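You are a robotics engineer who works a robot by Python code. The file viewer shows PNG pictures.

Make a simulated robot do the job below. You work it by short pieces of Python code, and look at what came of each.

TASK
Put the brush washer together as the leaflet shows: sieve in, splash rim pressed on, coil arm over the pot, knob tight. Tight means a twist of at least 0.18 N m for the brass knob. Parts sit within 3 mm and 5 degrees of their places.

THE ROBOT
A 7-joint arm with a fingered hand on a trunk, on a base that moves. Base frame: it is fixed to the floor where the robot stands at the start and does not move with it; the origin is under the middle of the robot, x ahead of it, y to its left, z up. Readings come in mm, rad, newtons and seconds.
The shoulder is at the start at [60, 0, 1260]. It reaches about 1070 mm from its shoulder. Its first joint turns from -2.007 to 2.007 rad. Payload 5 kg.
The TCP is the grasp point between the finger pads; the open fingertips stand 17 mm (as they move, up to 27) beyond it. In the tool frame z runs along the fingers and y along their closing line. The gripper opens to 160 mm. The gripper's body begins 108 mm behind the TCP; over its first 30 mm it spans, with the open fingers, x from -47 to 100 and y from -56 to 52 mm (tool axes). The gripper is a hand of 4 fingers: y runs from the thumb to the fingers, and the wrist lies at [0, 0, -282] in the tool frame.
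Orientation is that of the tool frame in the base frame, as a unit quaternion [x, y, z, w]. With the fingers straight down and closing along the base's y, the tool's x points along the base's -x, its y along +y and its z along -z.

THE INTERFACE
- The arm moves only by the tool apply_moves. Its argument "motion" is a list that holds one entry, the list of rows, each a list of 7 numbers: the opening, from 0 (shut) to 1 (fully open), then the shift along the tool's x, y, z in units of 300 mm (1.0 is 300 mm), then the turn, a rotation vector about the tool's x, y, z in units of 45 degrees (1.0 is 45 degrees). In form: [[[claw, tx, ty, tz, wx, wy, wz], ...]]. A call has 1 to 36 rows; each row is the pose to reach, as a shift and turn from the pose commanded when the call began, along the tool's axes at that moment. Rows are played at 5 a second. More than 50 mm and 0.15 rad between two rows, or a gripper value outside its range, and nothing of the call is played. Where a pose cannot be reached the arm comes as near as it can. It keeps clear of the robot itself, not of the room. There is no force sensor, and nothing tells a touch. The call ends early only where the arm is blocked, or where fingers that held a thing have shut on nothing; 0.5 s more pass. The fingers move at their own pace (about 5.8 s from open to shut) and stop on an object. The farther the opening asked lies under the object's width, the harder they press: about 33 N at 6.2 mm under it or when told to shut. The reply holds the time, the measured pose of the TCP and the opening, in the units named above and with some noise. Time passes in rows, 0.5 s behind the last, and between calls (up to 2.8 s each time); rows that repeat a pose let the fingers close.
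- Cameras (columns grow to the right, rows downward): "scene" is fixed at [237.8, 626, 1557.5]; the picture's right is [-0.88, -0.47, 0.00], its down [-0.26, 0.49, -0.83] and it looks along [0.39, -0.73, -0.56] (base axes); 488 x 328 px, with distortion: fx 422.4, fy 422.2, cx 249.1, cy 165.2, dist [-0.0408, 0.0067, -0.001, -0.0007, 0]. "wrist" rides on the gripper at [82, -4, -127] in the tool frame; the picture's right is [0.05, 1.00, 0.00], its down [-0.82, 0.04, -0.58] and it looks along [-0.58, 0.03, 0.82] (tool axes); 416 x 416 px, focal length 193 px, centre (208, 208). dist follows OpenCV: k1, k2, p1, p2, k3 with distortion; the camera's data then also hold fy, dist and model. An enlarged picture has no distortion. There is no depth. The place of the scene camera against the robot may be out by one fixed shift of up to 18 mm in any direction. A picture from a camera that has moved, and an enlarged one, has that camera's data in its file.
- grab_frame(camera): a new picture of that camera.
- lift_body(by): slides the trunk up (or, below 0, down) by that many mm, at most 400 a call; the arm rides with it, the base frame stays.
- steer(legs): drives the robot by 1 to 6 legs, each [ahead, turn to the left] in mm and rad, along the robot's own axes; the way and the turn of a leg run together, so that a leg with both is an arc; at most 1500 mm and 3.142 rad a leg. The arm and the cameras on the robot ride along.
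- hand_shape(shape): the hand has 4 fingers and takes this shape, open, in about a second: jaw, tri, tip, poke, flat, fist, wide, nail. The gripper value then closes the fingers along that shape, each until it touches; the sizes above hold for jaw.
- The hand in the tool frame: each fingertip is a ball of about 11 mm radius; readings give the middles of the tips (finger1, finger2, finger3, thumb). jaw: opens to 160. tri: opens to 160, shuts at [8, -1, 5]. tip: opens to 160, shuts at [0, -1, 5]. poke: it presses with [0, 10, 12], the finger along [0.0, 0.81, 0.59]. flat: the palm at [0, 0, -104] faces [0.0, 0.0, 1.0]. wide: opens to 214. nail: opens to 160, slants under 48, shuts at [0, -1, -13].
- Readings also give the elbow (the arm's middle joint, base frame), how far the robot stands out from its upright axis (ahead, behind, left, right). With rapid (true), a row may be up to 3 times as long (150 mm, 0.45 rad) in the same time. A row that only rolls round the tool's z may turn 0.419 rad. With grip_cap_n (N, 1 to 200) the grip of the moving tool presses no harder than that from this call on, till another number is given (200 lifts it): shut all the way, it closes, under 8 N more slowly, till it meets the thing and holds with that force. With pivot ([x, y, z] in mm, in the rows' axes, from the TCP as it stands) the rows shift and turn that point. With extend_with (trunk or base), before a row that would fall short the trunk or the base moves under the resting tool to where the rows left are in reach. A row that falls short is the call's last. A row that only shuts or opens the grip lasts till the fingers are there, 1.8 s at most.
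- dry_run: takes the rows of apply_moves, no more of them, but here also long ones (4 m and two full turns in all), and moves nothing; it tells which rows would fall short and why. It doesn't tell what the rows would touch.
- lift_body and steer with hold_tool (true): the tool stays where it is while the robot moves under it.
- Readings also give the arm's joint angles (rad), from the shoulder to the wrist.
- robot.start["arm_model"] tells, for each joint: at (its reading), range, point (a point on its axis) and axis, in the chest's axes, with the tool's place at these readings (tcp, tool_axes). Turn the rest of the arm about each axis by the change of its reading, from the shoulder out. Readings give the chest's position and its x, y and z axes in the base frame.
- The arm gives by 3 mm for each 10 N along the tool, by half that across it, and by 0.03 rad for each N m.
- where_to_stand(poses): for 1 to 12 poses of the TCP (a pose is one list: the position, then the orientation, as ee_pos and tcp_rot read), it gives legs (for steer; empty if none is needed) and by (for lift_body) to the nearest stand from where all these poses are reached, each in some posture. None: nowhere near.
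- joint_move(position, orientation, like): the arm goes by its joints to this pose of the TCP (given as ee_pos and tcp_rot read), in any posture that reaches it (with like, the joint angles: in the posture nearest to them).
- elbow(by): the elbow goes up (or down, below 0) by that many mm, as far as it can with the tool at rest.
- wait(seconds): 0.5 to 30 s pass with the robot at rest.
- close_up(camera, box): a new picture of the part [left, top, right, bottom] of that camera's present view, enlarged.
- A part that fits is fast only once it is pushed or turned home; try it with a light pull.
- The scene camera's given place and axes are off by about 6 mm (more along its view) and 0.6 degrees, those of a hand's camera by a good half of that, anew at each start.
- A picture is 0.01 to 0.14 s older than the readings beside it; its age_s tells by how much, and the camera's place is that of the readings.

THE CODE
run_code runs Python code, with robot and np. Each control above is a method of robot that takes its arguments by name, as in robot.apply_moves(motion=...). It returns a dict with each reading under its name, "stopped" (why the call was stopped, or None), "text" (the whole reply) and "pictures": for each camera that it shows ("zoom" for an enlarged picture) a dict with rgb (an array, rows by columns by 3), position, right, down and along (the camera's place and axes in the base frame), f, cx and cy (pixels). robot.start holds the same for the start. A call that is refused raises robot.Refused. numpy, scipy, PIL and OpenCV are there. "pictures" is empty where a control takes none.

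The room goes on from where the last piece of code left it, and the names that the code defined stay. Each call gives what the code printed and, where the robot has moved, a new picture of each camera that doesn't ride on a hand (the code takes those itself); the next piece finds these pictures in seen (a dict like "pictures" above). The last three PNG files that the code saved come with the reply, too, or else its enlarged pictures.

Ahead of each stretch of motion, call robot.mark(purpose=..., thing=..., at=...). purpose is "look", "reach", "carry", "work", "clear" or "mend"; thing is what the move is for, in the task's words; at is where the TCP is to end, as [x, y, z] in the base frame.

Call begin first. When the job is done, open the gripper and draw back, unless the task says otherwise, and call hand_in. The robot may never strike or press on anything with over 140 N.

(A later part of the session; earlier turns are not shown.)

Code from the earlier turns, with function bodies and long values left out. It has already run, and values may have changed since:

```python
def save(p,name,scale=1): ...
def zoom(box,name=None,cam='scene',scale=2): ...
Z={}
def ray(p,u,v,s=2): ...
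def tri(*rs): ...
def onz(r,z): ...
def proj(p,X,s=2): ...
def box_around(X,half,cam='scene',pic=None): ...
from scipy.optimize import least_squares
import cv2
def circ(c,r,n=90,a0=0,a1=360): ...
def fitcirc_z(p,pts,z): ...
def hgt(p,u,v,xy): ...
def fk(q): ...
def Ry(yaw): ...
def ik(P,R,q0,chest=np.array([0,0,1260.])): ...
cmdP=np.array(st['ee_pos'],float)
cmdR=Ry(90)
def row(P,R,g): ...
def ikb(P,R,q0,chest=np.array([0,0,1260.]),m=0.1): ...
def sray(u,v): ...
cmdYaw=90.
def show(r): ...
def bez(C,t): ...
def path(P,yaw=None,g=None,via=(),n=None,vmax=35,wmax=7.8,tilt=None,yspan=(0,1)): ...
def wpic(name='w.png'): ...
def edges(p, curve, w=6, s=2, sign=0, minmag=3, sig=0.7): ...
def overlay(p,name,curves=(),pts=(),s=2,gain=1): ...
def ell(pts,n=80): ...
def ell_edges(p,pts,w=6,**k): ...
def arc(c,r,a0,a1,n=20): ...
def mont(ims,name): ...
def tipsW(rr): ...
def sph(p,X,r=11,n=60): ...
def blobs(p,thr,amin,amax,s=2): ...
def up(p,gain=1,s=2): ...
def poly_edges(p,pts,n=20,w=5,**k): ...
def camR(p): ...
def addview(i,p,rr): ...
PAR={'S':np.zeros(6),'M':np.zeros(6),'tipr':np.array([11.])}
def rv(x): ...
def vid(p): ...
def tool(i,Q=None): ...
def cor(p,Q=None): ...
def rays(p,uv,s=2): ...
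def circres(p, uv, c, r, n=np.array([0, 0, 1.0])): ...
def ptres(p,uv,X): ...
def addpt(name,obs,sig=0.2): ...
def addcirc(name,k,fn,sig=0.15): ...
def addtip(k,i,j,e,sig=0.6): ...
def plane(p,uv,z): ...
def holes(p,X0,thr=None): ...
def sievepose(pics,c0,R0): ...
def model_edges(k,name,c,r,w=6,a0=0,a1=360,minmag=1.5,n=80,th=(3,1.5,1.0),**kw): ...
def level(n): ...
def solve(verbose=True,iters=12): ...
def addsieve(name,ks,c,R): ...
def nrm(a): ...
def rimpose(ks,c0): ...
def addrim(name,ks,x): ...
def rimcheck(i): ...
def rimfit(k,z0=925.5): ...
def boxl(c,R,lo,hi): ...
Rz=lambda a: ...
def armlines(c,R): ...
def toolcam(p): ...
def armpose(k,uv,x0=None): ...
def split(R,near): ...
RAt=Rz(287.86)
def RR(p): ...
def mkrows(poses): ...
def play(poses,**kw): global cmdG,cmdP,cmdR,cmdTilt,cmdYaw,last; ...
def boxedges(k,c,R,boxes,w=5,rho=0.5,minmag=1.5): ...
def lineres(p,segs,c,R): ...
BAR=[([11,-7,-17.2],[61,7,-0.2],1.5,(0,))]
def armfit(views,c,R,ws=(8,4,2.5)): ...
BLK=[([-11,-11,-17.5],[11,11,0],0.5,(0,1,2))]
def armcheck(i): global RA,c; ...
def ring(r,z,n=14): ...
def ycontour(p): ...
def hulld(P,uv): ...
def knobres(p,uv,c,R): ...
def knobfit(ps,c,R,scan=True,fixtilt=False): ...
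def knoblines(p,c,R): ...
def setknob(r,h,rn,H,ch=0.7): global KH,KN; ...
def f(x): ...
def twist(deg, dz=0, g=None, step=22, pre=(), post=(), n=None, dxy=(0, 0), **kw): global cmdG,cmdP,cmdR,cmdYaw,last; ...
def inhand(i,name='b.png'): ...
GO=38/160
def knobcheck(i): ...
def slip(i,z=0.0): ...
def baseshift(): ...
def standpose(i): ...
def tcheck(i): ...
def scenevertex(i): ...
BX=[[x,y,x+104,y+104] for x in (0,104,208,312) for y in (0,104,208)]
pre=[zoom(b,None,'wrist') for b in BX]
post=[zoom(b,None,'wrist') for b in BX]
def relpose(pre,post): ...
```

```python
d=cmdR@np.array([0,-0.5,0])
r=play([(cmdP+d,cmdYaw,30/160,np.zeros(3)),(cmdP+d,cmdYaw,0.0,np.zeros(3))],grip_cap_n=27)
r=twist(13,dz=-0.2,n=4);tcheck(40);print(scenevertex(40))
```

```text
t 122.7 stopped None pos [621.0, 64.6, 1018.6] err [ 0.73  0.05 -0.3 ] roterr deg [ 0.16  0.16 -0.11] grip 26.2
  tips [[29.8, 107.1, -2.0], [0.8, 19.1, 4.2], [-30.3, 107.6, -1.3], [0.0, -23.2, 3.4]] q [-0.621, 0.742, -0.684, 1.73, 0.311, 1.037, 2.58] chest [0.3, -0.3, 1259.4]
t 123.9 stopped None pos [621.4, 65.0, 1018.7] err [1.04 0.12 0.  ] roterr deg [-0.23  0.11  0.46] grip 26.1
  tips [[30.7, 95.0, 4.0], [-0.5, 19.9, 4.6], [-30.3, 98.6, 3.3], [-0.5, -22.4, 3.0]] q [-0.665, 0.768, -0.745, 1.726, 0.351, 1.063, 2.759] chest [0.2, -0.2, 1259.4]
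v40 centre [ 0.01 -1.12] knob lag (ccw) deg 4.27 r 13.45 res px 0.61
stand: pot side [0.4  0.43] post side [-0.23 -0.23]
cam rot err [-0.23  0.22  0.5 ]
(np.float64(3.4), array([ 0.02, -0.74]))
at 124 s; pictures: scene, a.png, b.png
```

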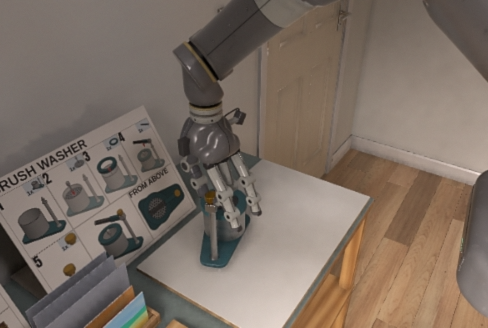

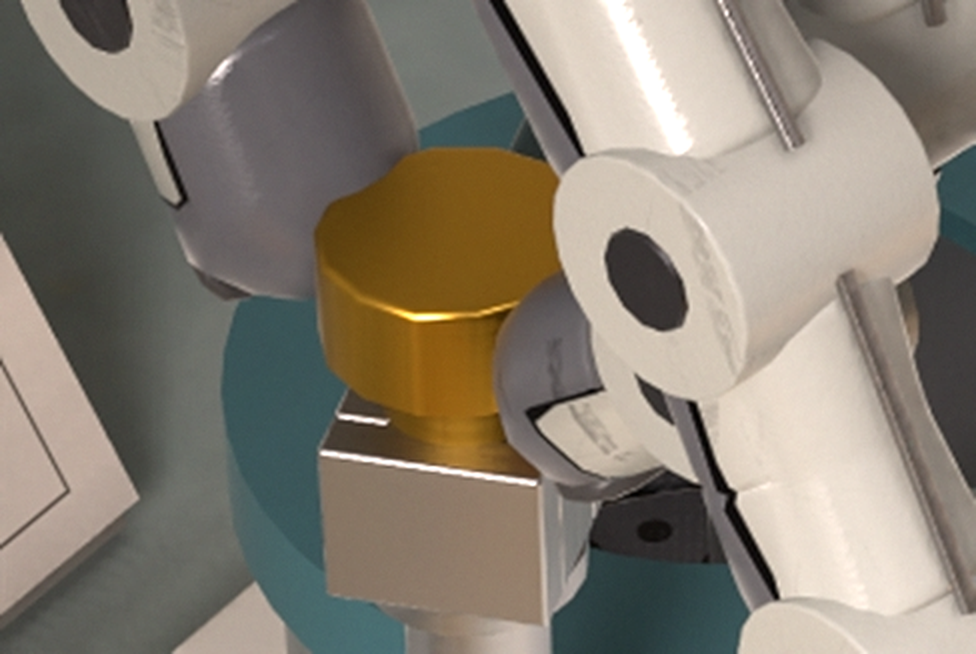

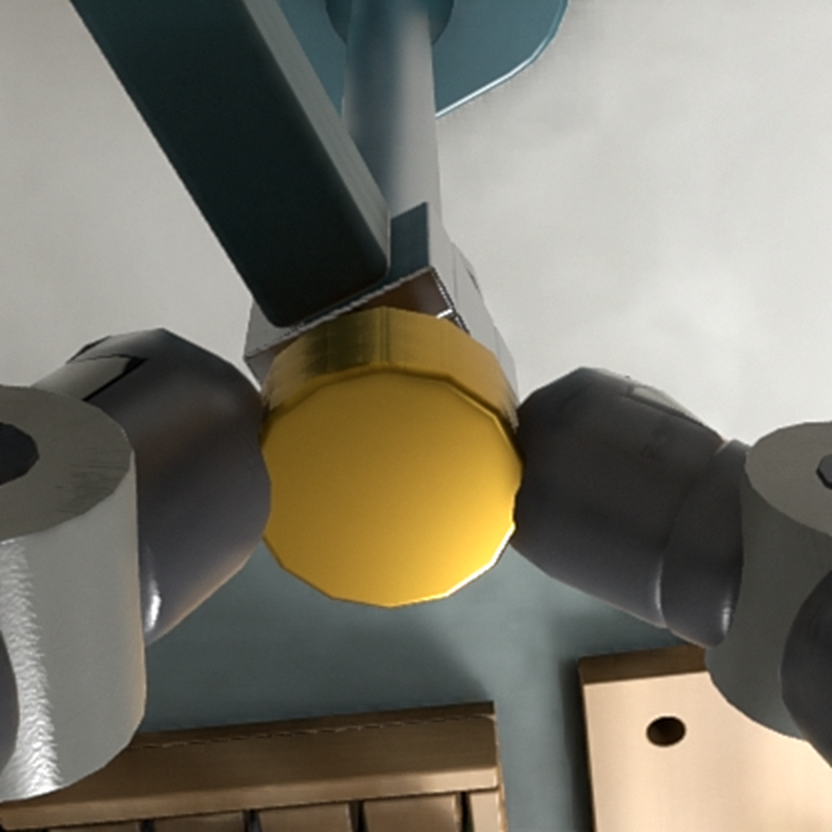

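```python
robot.mark(purpose='clear',thing='brass knob',at=[560,10,1120])
r=play([(cmdP,cmdYaw,44/160,np.zeros(3))]+path([560,10,1120],-175,90/160,via=[cmdP+[0,0,80]],n=8,yspan=(0.3,1)))
w=wpic('a.png');addview(41,w,last)
Z['f1']=zoom([178,165,282,270],'b.png');Z['f2']=zoom([190,172,256,217]);Z['f3']=zoom([188,172,262,226]);Z['f4']=zoom([197,192,227,212])
rimfit('f3');standpose(41)
overlay(Z['f2'],'c.png',[proj(cor(Z['f2']),l) for l in armlines(PAR['post'][:3]+[0.3,-0.3,17.4],RAt)],gain=1.4)
```

```text
t 127.0 stopped None pos [560.5, 10.4, 1119.7] err [ 0.5  0.4 -0.3] roterr deg [ 0.16  0.01 -0.06] grip 89.2
  tips [[29.4, 120.0, -9.0], [-0.6, 55.0, 6.9], [-30.0, 124.1, -14.9], [-0.1, -57.8, 4.0]] q [-0.684, 0.45, -0.813, 1.89, 0.087, 1.134, 2.436] chest [0.2, -0.1, 1259.4]
f3 side,z,tilt [  0.39 925.77   0.04  -0.03] 0.03
stand: pot side [0.48 0.43] post side [-0.23 -0.23]
at 127 s; pictures: scene, a.png, b.png, c.png
```

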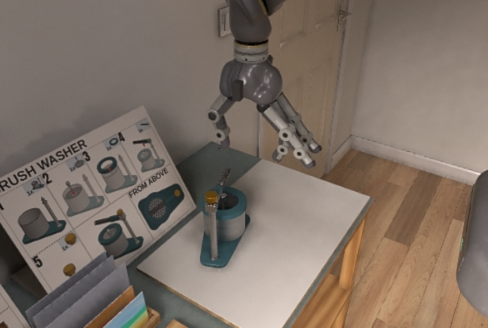

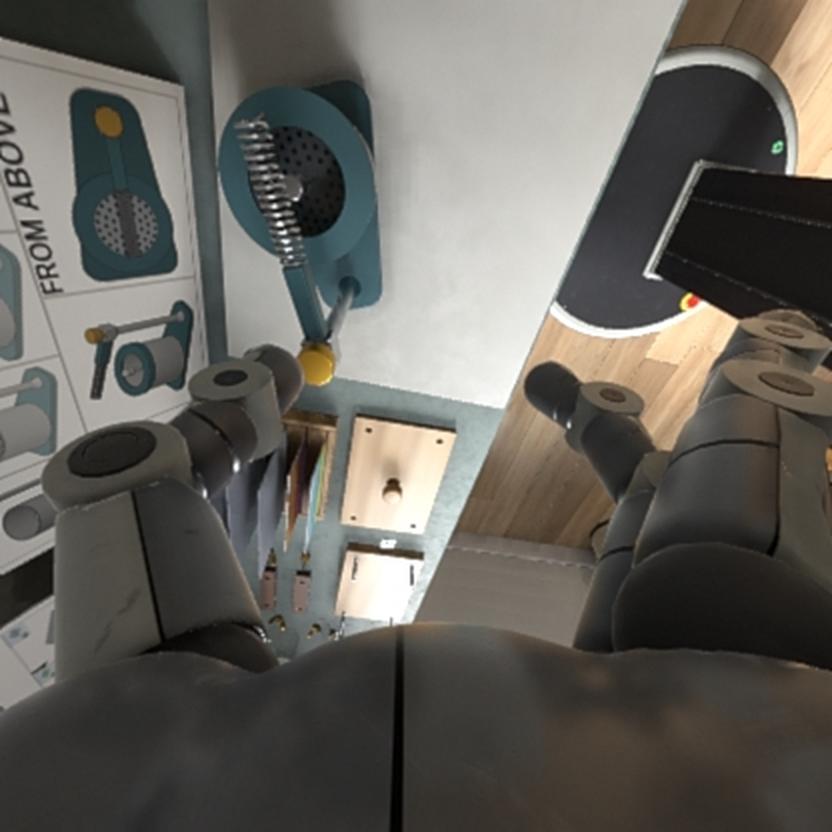

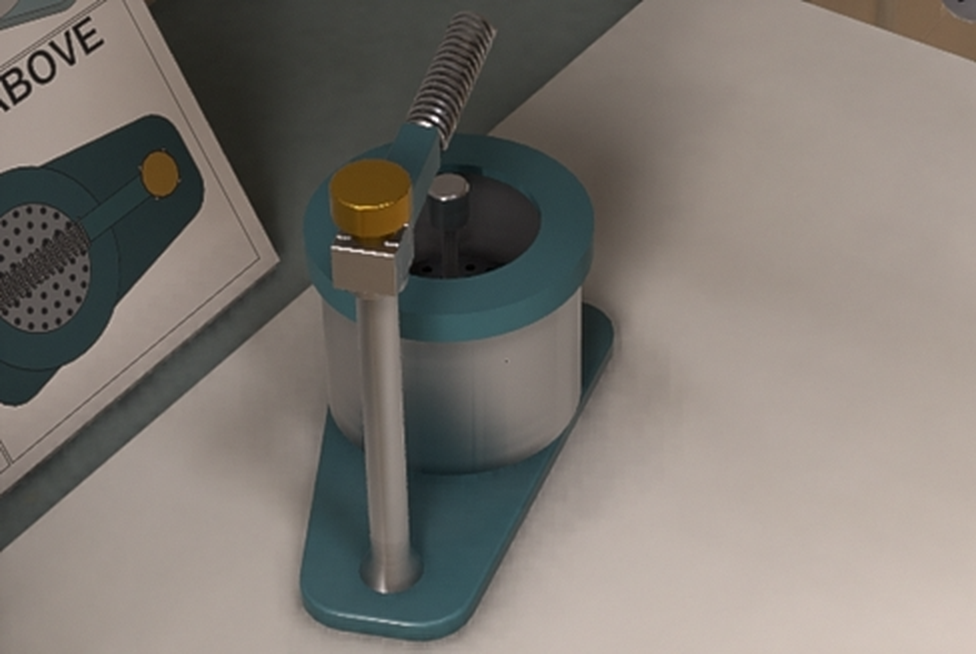

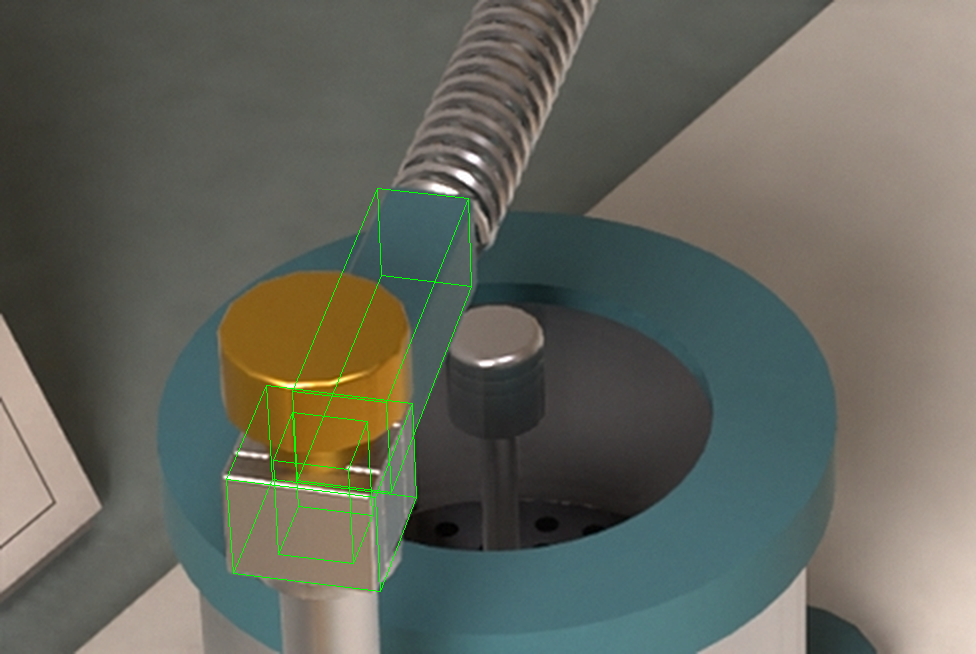

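```python
Z['v41']=zoom([95,40,255,200],None,'wrist')
model_edges('v41','rimo',np.r_[PAR['pot'][:2],925.35],55,8,-90,80,minmag=1)
addcirc('rimo','v41',lambda Q:(Q['pot'][:3]+[-0.2,-0.5,4.35],Q['rim'][3]),0.2);solve(['v41'])
c,RA,S=armfit({'v41':(BAR,1),'f2':(BLK+BAR,1),'f4':(BLK,2)},PAR['post'][:3]+[0.7,-0.2,17.5],RAt@Rz(-1.4),ws=(5,3,2))
print('sieve handle top',hgt(cor(Z['f2']),495,335,PAR['pot']),'pot',PAR['pot'])
rimfit('s14r');rimfit('f3')
Z['s41']=zoom([190,184,235,214]);print('knob vertex',scenevertex(41))
overlay(Z['v41'],'a.png',[proj(cor(Z['v41']),l) for l in armlines(c,RA)],gain=1.3);up(Z['f4'],1.4).save('b.png')
```

```text
v41 rimo 66 [652.34 -31.69  54.94]
iters 2 last step 0.007 chi2 416.9
v41 [ 0.02  0.31 -0.22  0.02 -0.07 -0.03] +- [0.33 0.35 0.38 0.08 0.07 0.08]
{'hole/v1_rim': 0.26, 'bc2/p3': 0.83, 'bc2/w1': 0.97, '_c2/h1': 0.41, '_c2/v1_c1': 0.36, 'tip0/v1_tips': 0.39, 'tip1/v1_tips': 0.36, 'tip2/v1_tips': 0.31, 'tip3/v1_tips': 0.85, 'tip0/h1': 0.28, 'tip1/h1': 0.35, 'tip3/h1': 0.38, 'poti/v1_pot': 0.6}
top [622.16  64.86 999.15] bottom-post (arm axes) [-0.17  0.59  0.66] rot (arm axes) [ 0.47 -0.33 -1.68] med 0.055
sieve handle top [652.48 -31.12 941.83] pot [652.72 -30.98 921.09  46.93]
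s14r side,z,tilt [  0.12 925.44  -0.04  -0.01] 0.03
f3 side,z,tilt [  0.39 925.85   0.03  -0.05] 0.03
knob vertex (np.float64(3.6), array([ 0.3 , -0.88]))
at 127 s; pictures: a.png, b.png
```

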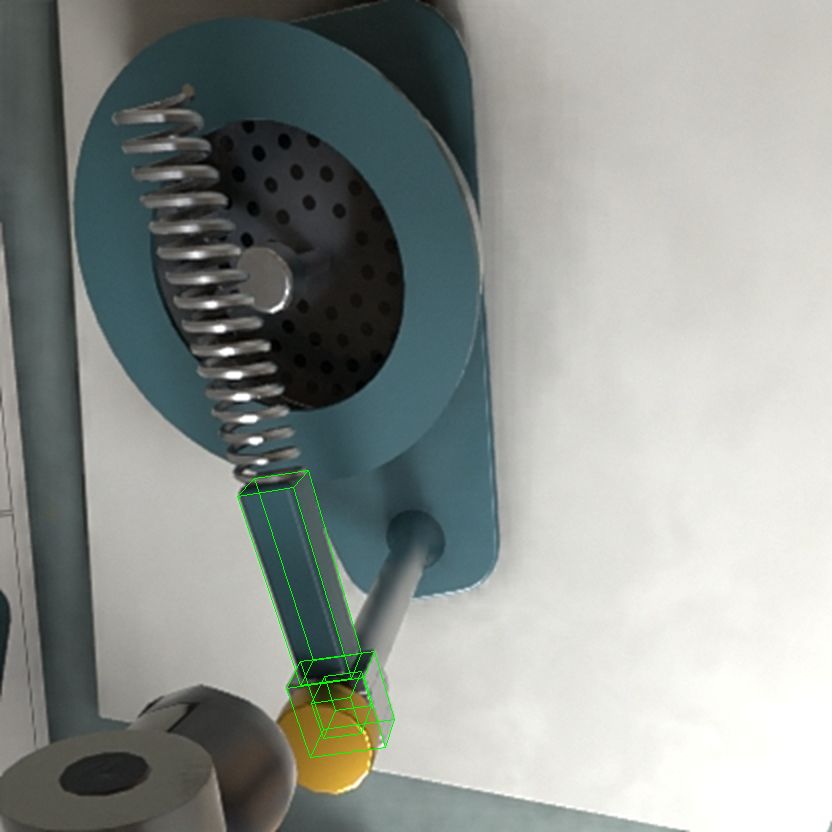

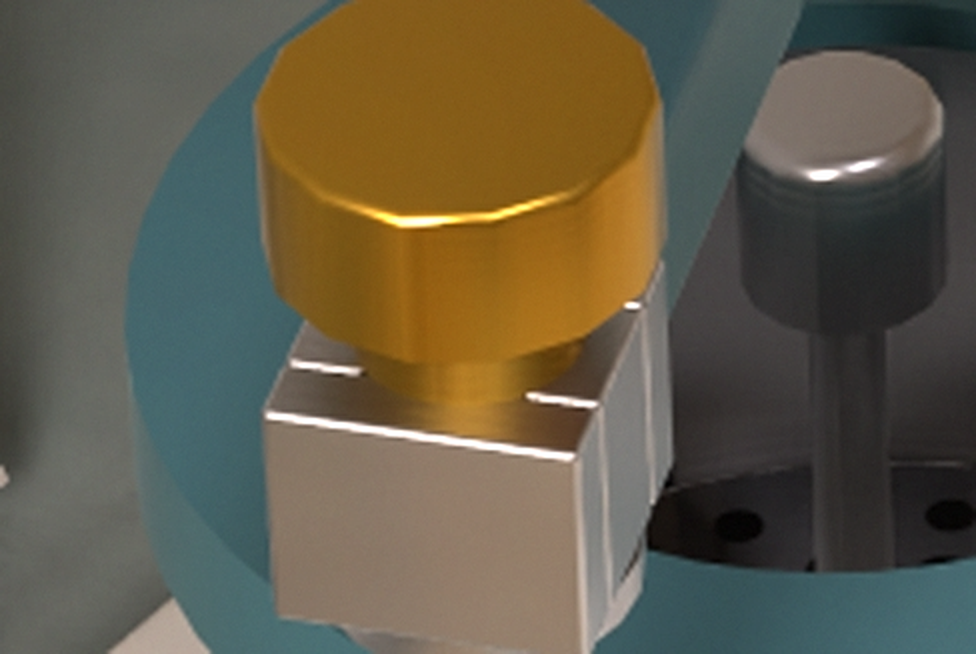

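Request:
hand_in()

```text
Handed in.
```

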